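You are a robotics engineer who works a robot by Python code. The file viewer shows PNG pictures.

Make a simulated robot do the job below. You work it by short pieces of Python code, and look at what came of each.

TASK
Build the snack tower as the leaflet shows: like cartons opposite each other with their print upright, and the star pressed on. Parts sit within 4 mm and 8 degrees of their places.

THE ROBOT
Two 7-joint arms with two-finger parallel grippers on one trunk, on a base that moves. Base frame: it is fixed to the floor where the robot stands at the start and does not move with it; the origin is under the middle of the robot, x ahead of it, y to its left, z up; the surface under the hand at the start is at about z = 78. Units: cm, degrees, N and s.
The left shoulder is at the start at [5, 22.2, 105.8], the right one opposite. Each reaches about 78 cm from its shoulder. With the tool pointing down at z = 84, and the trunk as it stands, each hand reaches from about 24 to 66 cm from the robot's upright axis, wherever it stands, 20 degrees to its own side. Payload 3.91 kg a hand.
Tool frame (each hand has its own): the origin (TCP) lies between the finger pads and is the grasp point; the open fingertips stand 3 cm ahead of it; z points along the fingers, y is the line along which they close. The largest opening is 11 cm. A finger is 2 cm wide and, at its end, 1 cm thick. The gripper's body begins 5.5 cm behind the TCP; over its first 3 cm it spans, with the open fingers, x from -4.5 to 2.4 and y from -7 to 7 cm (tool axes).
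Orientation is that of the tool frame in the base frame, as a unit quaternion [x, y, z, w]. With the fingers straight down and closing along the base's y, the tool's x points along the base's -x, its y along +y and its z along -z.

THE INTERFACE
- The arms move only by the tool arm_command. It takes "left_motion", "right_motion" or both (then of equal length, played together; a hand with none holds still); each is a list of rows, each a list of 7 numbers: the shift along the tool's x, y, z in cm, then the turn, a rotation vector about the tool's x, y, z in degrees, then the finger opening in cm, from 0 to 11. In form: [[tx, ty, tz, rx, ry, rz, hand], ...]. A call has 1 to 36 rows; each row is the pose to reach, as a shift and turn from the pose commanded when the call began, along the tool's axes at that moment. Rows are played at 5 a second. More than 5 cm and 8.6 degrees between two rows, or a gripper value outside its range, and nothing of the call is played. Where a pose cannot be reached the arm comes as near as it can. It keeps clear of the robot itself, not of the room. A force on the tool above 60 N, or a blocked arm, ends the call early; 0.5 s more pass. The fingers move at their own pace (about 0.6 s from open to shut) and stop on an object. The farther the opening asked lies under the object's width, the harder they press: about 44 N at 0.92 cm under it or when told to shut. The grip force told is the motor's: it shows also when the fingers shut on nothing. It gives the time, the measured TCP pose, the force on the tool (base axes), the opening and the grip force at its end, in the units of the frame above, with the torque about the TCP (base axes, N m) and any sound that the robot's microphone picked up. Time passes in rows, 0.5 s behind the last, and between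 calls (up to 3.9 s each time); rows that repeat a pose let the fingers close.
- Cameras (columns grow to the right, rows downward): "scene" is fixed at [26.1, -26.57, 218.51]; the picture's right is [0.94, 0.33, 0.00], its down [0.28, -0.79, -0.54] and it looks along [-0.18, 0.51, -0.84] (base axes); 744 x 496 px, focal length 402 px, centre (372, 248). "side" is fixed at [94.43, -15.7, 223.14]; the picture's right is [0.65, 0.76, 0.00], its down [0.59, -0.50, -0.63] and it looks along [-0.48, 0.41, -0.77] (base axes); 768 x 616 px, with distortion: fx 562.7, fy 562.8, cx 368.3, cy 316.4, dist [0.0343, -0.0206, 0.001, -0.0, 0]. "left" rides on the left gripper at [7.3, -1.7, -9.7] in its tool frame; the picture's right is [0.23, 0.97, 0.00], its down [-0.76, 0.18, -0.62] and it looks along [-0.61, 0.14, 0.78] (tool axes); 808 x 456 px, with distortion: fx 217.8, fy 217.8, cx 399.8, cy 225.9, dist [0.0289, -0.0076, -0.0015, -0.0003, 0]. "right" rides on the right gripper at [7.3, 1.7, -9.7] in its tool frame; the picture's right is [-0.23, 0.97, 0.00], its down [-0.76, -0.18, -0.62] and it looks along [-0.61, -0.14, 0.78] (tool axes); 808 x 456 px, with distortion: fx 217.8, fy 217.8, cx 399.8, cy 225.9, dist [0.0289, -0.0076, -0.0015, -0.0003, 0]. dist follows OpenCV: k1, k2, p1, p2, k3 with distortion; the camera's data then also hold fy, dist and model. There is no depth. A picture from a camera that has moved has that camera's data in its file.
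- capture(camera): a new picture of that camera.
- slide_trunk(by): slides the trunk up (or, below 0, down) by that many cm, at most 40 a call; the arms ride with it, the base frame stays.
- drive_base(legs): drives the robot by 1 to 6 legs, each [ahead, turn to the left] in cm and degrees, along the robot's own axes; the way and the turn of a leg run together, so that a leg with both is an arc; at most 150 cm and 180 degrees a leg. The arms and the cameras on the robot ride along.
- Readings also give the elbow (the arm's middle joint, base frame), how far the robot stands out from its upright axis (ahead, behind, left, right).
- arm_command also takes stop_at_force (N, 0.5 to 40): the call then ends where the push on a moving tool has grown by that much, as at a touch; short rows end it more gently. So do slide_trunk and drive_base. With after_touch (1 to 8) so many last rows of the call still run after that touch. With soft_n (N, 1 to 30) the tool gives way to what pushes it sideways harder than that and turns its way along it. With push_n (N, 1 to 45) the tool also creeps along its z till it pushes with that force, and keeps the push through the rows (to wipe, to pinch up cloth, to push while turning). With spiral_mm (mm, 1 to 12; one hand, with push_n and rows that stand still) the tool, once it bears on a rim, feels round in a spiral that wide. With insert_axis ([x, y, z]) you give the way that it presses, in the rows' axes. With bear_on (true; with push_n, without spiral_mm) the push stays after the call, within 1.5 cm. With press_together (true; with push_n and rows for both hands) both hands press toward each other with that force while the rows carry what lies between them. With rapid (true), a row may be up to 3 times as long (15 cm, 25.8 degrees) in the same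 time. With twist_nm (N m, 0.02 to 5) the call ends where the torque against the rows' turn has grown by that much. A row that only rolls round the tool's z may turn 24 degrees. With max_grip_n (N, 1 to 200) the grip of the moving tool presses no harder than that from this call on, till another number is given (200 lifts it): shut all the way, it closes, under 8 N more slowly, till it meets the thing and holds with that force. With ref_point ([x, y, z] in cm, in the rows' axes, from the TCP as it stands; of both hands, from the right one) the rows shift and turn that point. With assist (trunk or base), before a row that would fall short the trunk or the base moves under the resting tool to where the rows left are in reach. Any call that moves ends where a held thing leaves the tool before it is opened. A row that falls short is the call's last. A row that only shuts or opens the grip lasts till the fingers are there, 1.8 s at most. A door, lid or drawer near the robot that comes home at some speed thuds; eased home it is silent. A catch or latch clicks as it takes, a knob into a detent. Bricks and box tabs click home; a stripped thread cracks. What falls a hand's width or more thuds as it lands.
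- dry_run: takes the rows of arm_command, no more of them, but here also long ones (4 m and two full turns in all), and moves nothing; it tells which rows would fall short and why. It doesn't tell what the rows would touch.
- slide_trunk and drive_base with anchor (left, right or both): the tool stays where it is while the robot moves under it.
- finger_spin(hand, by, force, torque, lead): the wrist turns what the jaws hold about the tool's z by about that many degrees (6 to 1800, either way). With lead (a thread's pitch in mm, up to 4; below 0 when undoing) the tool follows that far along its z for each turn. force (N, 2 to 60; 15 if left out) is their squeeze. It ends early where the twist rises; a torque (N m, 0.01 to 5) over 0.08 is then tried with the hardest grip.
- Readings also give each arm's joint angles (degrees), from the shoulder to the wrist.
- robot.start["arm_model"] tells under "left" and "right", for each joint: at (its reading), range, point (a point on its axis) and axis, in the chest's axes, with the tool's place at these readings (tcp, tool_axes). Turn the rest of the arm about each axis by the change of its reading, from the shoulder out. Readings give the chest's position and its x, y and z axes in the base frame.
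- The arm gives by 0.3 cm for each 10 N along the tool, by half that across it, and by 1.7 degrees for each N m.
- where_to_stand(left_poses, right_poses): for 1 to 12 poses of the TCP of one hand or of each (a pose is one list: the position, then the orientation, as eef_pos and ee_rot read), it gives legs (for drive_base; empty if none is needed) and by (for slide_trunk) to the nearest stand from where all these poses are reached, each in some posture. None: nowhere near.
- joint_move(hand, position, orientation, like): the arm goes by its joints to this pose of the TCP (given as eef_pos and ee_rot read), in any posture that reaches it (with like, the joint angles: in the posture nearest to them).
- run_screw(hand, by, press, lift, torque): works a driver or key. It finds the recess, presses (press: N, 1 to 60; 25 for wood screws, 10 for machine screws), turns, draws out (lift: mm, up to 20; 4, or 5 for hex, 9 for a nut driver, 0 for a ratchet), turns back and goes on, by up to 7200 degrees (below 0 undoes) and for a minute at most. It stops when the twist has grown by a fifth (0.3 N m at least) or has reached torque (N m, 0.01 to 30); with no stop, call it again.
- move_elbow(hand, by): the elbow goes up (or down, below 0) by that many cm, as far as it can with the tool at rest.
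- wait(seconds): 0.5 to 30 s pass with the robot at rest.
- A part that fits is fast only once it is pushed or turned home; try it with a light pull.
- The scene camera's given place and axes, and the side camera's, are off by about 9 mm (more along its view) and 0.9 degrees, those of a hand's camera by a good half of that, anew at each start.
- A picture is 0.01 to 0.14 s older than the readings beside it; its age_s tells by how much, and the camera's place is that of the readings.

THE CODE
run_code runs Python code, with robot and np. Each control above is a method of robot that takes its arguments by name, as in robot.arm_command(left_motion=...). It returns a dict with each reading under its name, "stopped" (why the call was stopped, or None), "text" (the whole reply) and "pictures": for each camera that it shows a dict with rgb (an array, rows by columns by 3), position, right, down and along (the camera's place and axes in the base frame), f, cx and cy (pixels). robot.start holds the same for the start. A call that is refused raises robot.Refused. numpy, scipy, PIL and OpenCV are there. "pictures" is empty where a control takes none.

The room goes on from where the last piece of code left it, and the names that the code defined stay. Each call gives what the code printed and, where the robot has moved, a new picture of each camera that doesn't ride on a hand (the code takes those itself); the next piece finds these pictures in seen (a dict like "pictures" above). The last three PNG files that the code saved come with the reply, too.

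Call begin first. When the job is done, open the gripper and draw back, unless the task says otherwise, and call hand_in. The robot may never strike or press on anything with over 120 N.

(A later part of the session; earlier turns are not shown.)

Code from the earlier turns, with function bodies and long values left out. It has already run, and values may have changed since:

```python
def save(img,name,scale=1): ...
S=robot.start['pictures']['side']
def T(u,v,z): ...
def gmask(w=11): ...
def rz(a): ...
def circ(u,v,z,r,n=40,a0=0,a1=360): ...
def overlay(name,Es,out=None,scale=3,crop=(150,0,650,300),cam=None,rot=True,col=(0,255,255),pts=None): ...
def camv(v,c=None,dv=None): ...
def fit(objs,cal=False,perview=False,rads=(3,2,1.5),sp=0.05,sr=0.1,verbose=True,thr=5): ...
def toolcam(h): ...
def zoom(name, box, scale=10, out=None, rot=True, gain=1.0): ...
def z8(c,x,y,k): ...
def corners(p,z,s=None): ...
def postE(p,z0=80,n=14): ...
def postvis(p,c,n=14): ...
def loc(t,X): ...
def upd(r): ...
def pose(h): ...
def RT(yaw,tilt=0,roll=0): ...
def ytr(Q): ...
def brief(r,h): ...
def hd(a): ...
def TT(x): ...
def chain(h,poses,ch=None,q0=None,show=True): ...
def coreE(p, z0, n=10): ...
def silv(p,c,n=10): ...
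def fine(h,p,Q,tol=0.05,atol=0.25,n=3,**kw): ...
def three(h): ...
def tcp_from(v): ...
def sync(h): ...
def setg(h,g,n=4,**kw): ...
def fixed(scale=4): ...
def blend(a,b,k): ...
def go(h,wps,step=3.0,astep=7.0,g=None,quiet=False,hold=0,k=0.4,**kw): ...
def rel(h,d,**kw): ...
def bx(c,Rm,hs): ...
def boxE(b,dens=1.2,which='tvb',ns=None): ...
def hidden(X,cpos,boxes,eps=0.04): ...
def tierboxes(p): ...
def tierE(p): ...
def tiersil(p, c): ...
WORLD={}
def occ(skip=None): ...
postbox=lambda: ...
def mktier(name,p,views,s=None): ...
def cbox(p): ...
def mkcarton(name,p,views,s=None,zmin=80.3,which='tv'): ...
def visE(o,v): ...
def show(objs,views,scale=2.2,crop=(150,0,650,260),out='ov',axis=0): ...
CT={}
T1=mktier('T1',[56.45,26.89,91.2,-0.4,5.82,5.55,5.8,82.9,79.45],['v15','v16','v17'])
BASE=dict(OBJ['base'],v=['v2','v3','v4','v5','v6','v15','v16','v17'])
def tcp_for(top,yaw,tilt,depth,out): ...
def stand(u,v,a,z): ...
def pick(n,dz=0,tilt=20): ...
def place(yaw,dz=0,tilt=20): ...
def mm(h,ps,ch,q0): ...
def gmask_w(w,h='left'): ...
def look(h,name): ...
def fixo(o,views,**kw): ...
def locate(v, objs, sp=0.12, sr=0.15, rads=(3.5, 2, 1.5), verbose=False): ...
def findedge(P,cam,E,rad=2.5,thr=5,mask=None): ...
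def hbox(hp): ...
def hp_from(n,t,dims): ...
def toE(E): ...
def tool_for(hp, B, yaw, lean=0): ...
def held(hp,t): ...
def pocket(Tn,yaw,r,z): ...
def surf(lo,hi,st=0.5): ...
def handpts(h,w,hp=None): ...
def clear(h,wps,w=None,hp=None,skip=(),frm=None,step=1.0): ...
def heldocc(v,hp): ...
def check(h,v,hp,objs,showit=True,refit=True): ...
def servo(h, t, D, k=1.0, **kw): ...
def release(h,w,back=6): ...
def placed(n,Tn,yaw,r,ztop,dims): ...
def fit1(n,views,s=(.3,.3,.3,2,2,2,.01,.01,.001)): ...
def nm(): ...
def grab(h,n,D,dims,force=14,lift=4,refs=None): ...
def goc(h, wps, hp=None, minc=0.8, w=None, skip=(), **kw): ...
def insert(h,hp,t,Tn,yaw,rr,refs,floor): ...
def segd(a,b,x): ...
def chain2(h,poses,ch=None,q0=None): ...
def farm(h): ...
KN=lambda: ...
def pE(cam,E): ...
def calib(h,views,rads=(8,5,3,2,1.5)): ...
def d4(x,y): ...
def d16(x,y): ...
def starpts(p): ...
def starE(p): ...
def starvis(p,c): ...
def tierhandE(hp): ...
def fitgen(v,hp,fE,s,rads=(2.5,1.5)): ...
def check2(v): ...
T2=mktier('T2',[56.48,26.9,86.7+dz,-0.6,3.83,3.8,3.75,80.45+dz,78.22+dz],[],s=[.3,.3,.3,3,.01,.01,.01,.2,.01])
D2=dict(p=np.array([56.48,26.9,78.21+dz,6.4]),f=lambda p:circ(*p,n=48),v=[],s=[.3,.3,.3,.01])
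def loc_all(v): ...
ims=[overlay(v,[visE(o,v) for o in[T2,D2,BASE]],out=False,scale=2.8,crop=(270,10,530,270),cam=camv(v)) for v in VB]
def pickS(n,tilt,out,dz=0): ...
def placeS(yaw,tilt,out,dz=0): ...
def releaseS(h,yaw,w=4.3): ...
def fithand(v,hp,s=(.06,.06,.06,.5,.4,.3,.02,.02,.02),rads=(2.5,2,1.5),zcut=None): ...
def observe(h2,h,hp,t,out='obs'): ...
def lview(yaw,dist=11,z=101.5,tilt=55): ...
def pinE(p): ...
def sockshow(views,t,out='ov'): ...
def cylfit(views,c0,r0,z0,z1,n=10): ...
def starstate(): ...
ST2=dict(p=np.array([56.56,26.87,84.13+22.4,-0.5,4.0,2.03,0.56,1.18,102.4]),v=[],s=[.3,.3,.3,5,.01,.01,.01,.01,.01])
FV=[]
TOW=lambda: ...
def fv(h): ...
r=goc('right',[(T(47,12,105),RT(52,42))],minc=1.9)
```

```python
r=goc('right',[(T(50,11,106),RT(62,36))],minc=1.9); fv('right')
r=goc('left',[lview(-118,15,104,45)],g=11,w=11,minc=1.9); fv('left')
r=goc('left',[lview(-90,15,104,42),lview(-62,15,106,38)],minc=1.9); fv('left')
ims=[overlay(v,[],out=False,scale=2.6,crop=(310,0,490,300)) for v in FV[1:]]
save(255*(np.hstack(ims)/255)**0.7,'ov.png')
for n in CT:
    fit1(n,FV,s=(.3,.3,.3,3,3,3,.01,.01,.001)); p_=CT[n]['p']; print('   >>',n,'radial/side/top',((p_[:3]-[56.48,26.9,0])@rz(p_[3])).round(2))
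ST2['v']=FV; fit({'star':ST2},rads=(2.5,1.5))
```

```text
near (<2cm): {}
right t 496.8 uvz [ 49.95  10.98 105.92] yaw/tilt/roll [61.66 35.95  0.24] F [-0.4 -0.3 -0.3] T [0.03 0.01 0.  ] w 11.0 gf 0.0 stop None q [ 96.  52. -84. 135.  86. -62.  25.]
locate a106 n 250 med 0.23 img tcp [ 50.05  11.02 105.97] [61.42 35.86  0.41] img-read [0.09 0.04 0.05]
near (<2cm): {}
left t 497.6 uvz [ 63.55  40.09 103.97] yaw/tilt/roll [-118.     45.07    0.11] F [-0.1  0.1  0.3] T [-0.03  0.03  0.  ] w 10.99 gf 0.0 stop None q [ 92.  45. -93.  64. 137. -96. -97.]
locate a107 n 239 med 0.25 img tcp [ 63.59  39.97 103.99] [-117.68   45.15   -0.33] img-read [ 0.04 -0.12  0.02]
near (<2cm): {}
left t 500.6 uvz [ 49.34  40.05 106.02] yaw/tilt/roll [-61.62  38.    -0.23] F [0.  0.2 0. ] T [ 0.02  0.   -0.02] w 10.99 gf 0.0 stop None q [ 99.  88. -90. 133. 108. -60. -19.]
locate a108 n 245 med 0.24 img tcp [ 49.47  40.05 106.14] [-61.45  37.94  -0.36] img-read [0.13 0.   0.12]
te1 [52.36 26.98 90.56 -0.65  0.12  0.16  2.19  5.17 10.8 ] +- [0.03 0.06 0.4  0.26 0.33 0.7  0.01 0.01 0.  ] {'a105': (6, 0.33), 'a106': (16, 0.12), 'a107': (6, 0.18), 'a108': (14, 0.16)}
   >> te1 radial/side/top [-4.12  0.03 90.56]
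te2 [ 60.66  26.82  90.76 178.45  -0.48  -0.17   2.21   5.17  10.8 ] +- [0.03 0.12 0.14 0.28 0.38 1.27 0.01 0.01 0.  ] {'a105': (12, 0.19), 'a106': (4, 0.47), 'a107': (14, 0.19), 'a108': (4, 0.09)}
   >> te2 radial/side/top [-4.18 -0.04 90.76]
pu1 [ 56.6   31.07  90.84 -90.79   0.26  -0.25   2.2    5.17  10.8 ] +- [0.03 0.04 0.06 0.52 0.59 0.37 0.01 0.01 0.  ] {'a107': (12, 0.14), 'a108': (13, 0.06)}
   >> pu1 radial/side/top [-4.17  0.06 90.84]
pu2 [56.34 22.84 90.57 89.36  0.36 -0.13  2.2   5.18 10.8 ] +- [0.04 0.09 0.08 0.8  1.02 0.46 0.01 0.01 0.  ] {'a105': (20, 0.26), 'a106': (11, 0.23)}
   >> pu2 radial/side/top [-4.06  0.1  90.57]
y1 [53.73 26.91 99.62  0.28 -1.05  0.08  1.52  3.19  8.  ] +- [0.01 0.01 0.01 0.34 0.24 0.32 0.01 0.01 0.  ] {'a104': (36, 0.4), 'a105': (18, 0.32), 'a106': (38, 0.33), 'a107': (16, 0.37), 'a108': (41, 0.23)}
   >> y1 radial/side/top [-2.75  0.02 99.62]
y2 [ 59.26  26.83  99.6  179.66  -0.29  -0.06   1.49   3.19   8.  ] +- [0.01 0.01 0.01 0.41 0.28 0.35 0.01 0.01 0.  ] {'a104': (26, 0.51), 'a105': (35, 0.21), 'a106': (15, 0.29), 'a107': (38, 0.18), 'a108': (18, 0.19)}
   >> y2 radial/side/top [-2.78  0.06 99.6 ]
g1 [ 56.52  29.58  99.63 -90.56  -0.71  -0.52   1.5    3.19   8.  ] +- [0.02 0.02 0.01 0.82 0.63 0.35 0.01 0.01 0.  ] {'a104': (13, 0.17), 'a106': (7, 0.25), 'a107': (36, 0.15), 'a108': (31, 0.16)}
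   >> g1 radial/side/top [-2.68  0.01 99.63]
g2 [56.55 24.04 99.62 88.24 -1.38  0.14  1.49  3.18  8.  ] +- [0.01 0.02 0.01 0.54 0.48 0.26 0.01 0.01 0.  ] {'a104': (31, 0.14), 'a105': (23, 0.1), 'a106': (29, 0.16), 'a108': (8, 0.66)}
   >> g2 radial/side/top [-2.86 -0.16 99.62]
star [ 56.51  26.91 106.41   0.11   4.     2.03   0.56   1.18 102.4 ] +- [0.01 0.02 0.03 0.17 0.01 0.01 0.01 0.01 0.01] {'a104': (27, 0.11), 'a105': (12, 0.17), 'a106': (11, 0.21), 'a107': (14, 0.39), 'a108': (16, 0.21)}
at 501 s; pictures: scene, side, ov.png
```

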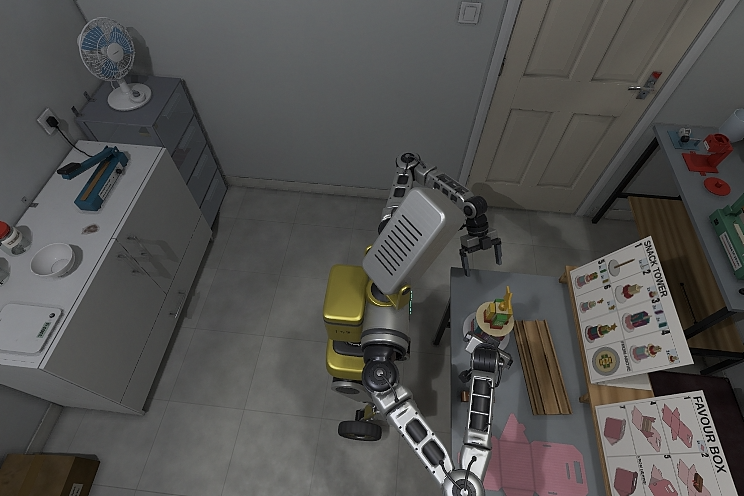

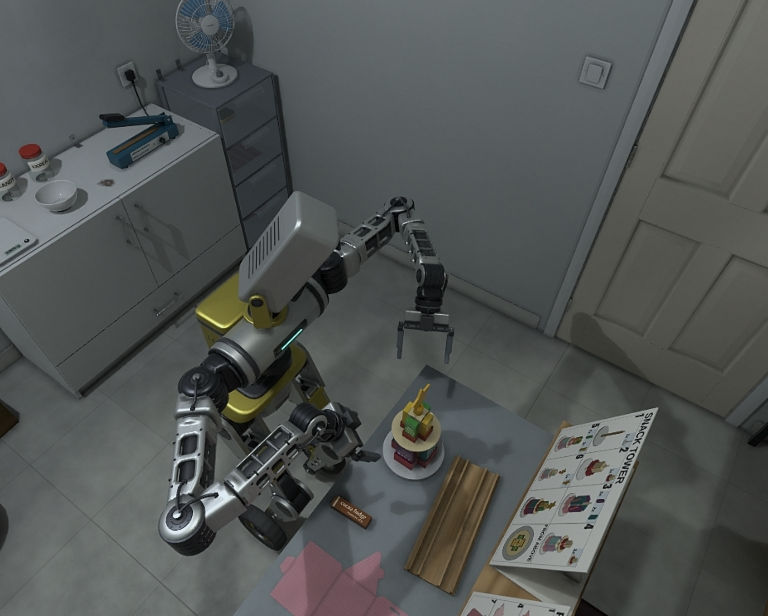

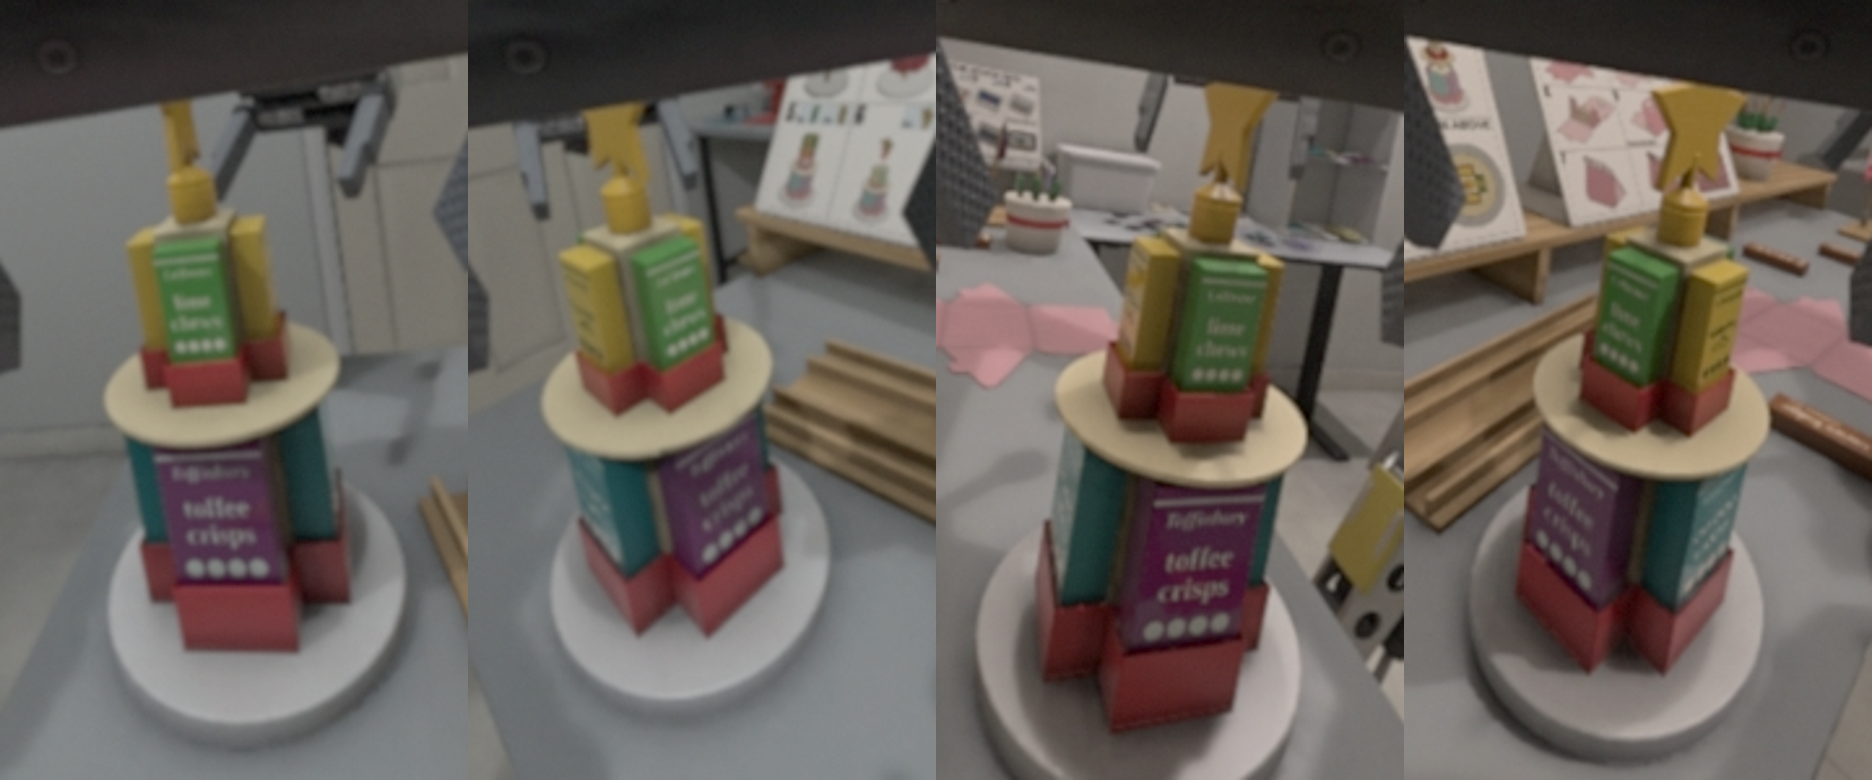

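```python
r=goc('right',[(T(52,-2,112),RT(45,15)),(T(52,-10,114),RT(30,8))],minc=1.9)
r=goc('left',[(T(50,56,114),RT(-60,15))],minc=1.9)
r=upd(robot.wait(seconds=2))
a=robot.capture(camera='side')['pictures']['side']['rgb']
save(np.hstack([S['rgb'][350:616,280:680],a[350:616,280:680]]),'cmp.png',2.2)
```

```text
near (<2cm): {}
right t 503.2 uvz [ 52.01  -9.85 114.03] yaw/tilt/roll [30.13  8.07  0.07] F [ 0.1  0.4 -0.1] T [-0.   -0.02  0.03] w 11.0 gf 0.1 stop None q [ 111.   67.  -82.  116.  107. -103.   22.]
near (<2cm): {}
left t 505.0 uvz [ 50.06  55.89 113.97] yaw/tilt/roll [-60.15  15.04  -0.27] F [1.  0.  0.3] T [-0.01  0.02  0.02] w 10.99 gf 0.1 stop None q [ 106.   85.  -77.  107.  110. -105.  -32.]
at 507 s; pictures: scene, side, cmp.png
```

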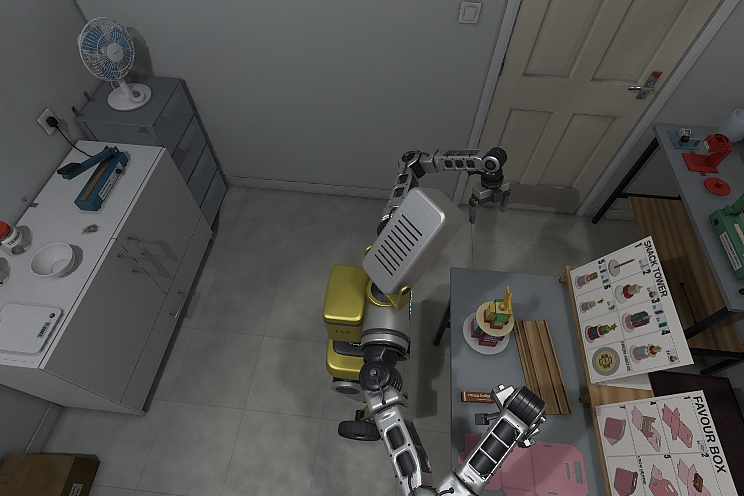

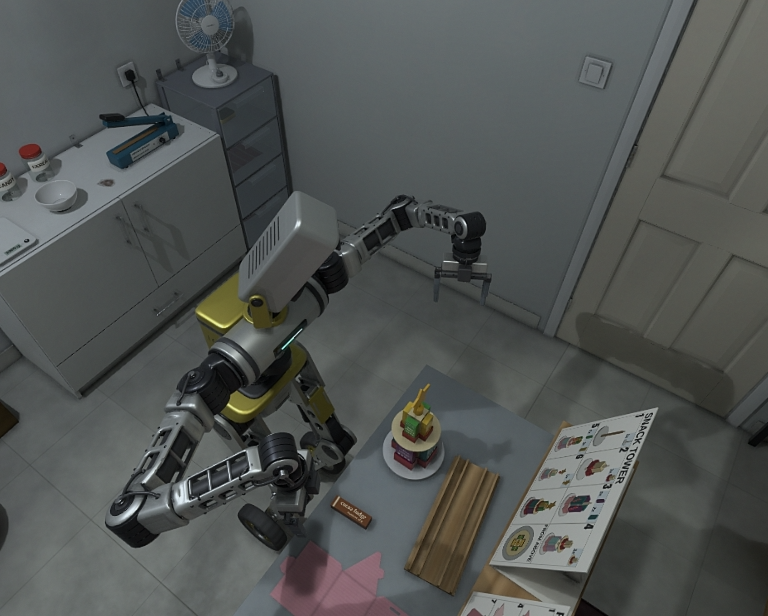

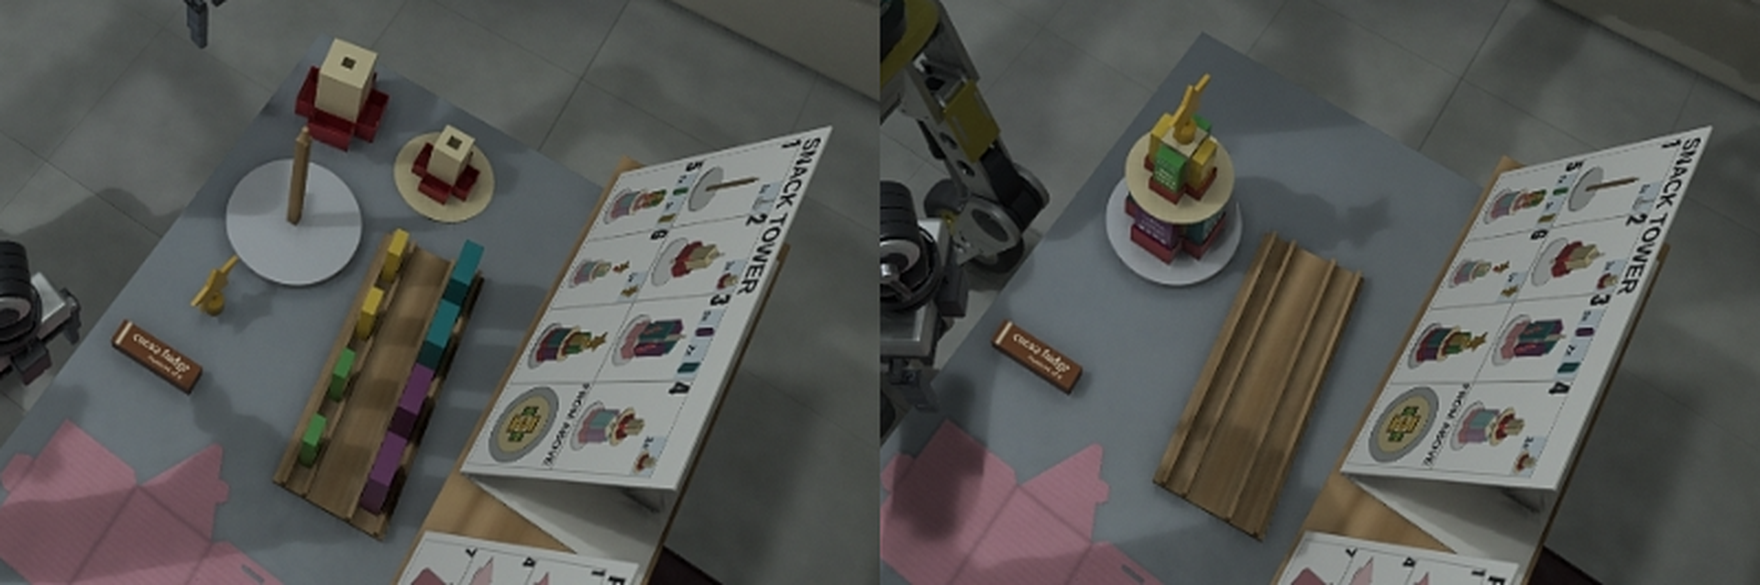

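Request:
hand_in()

```text
Handed in.
```

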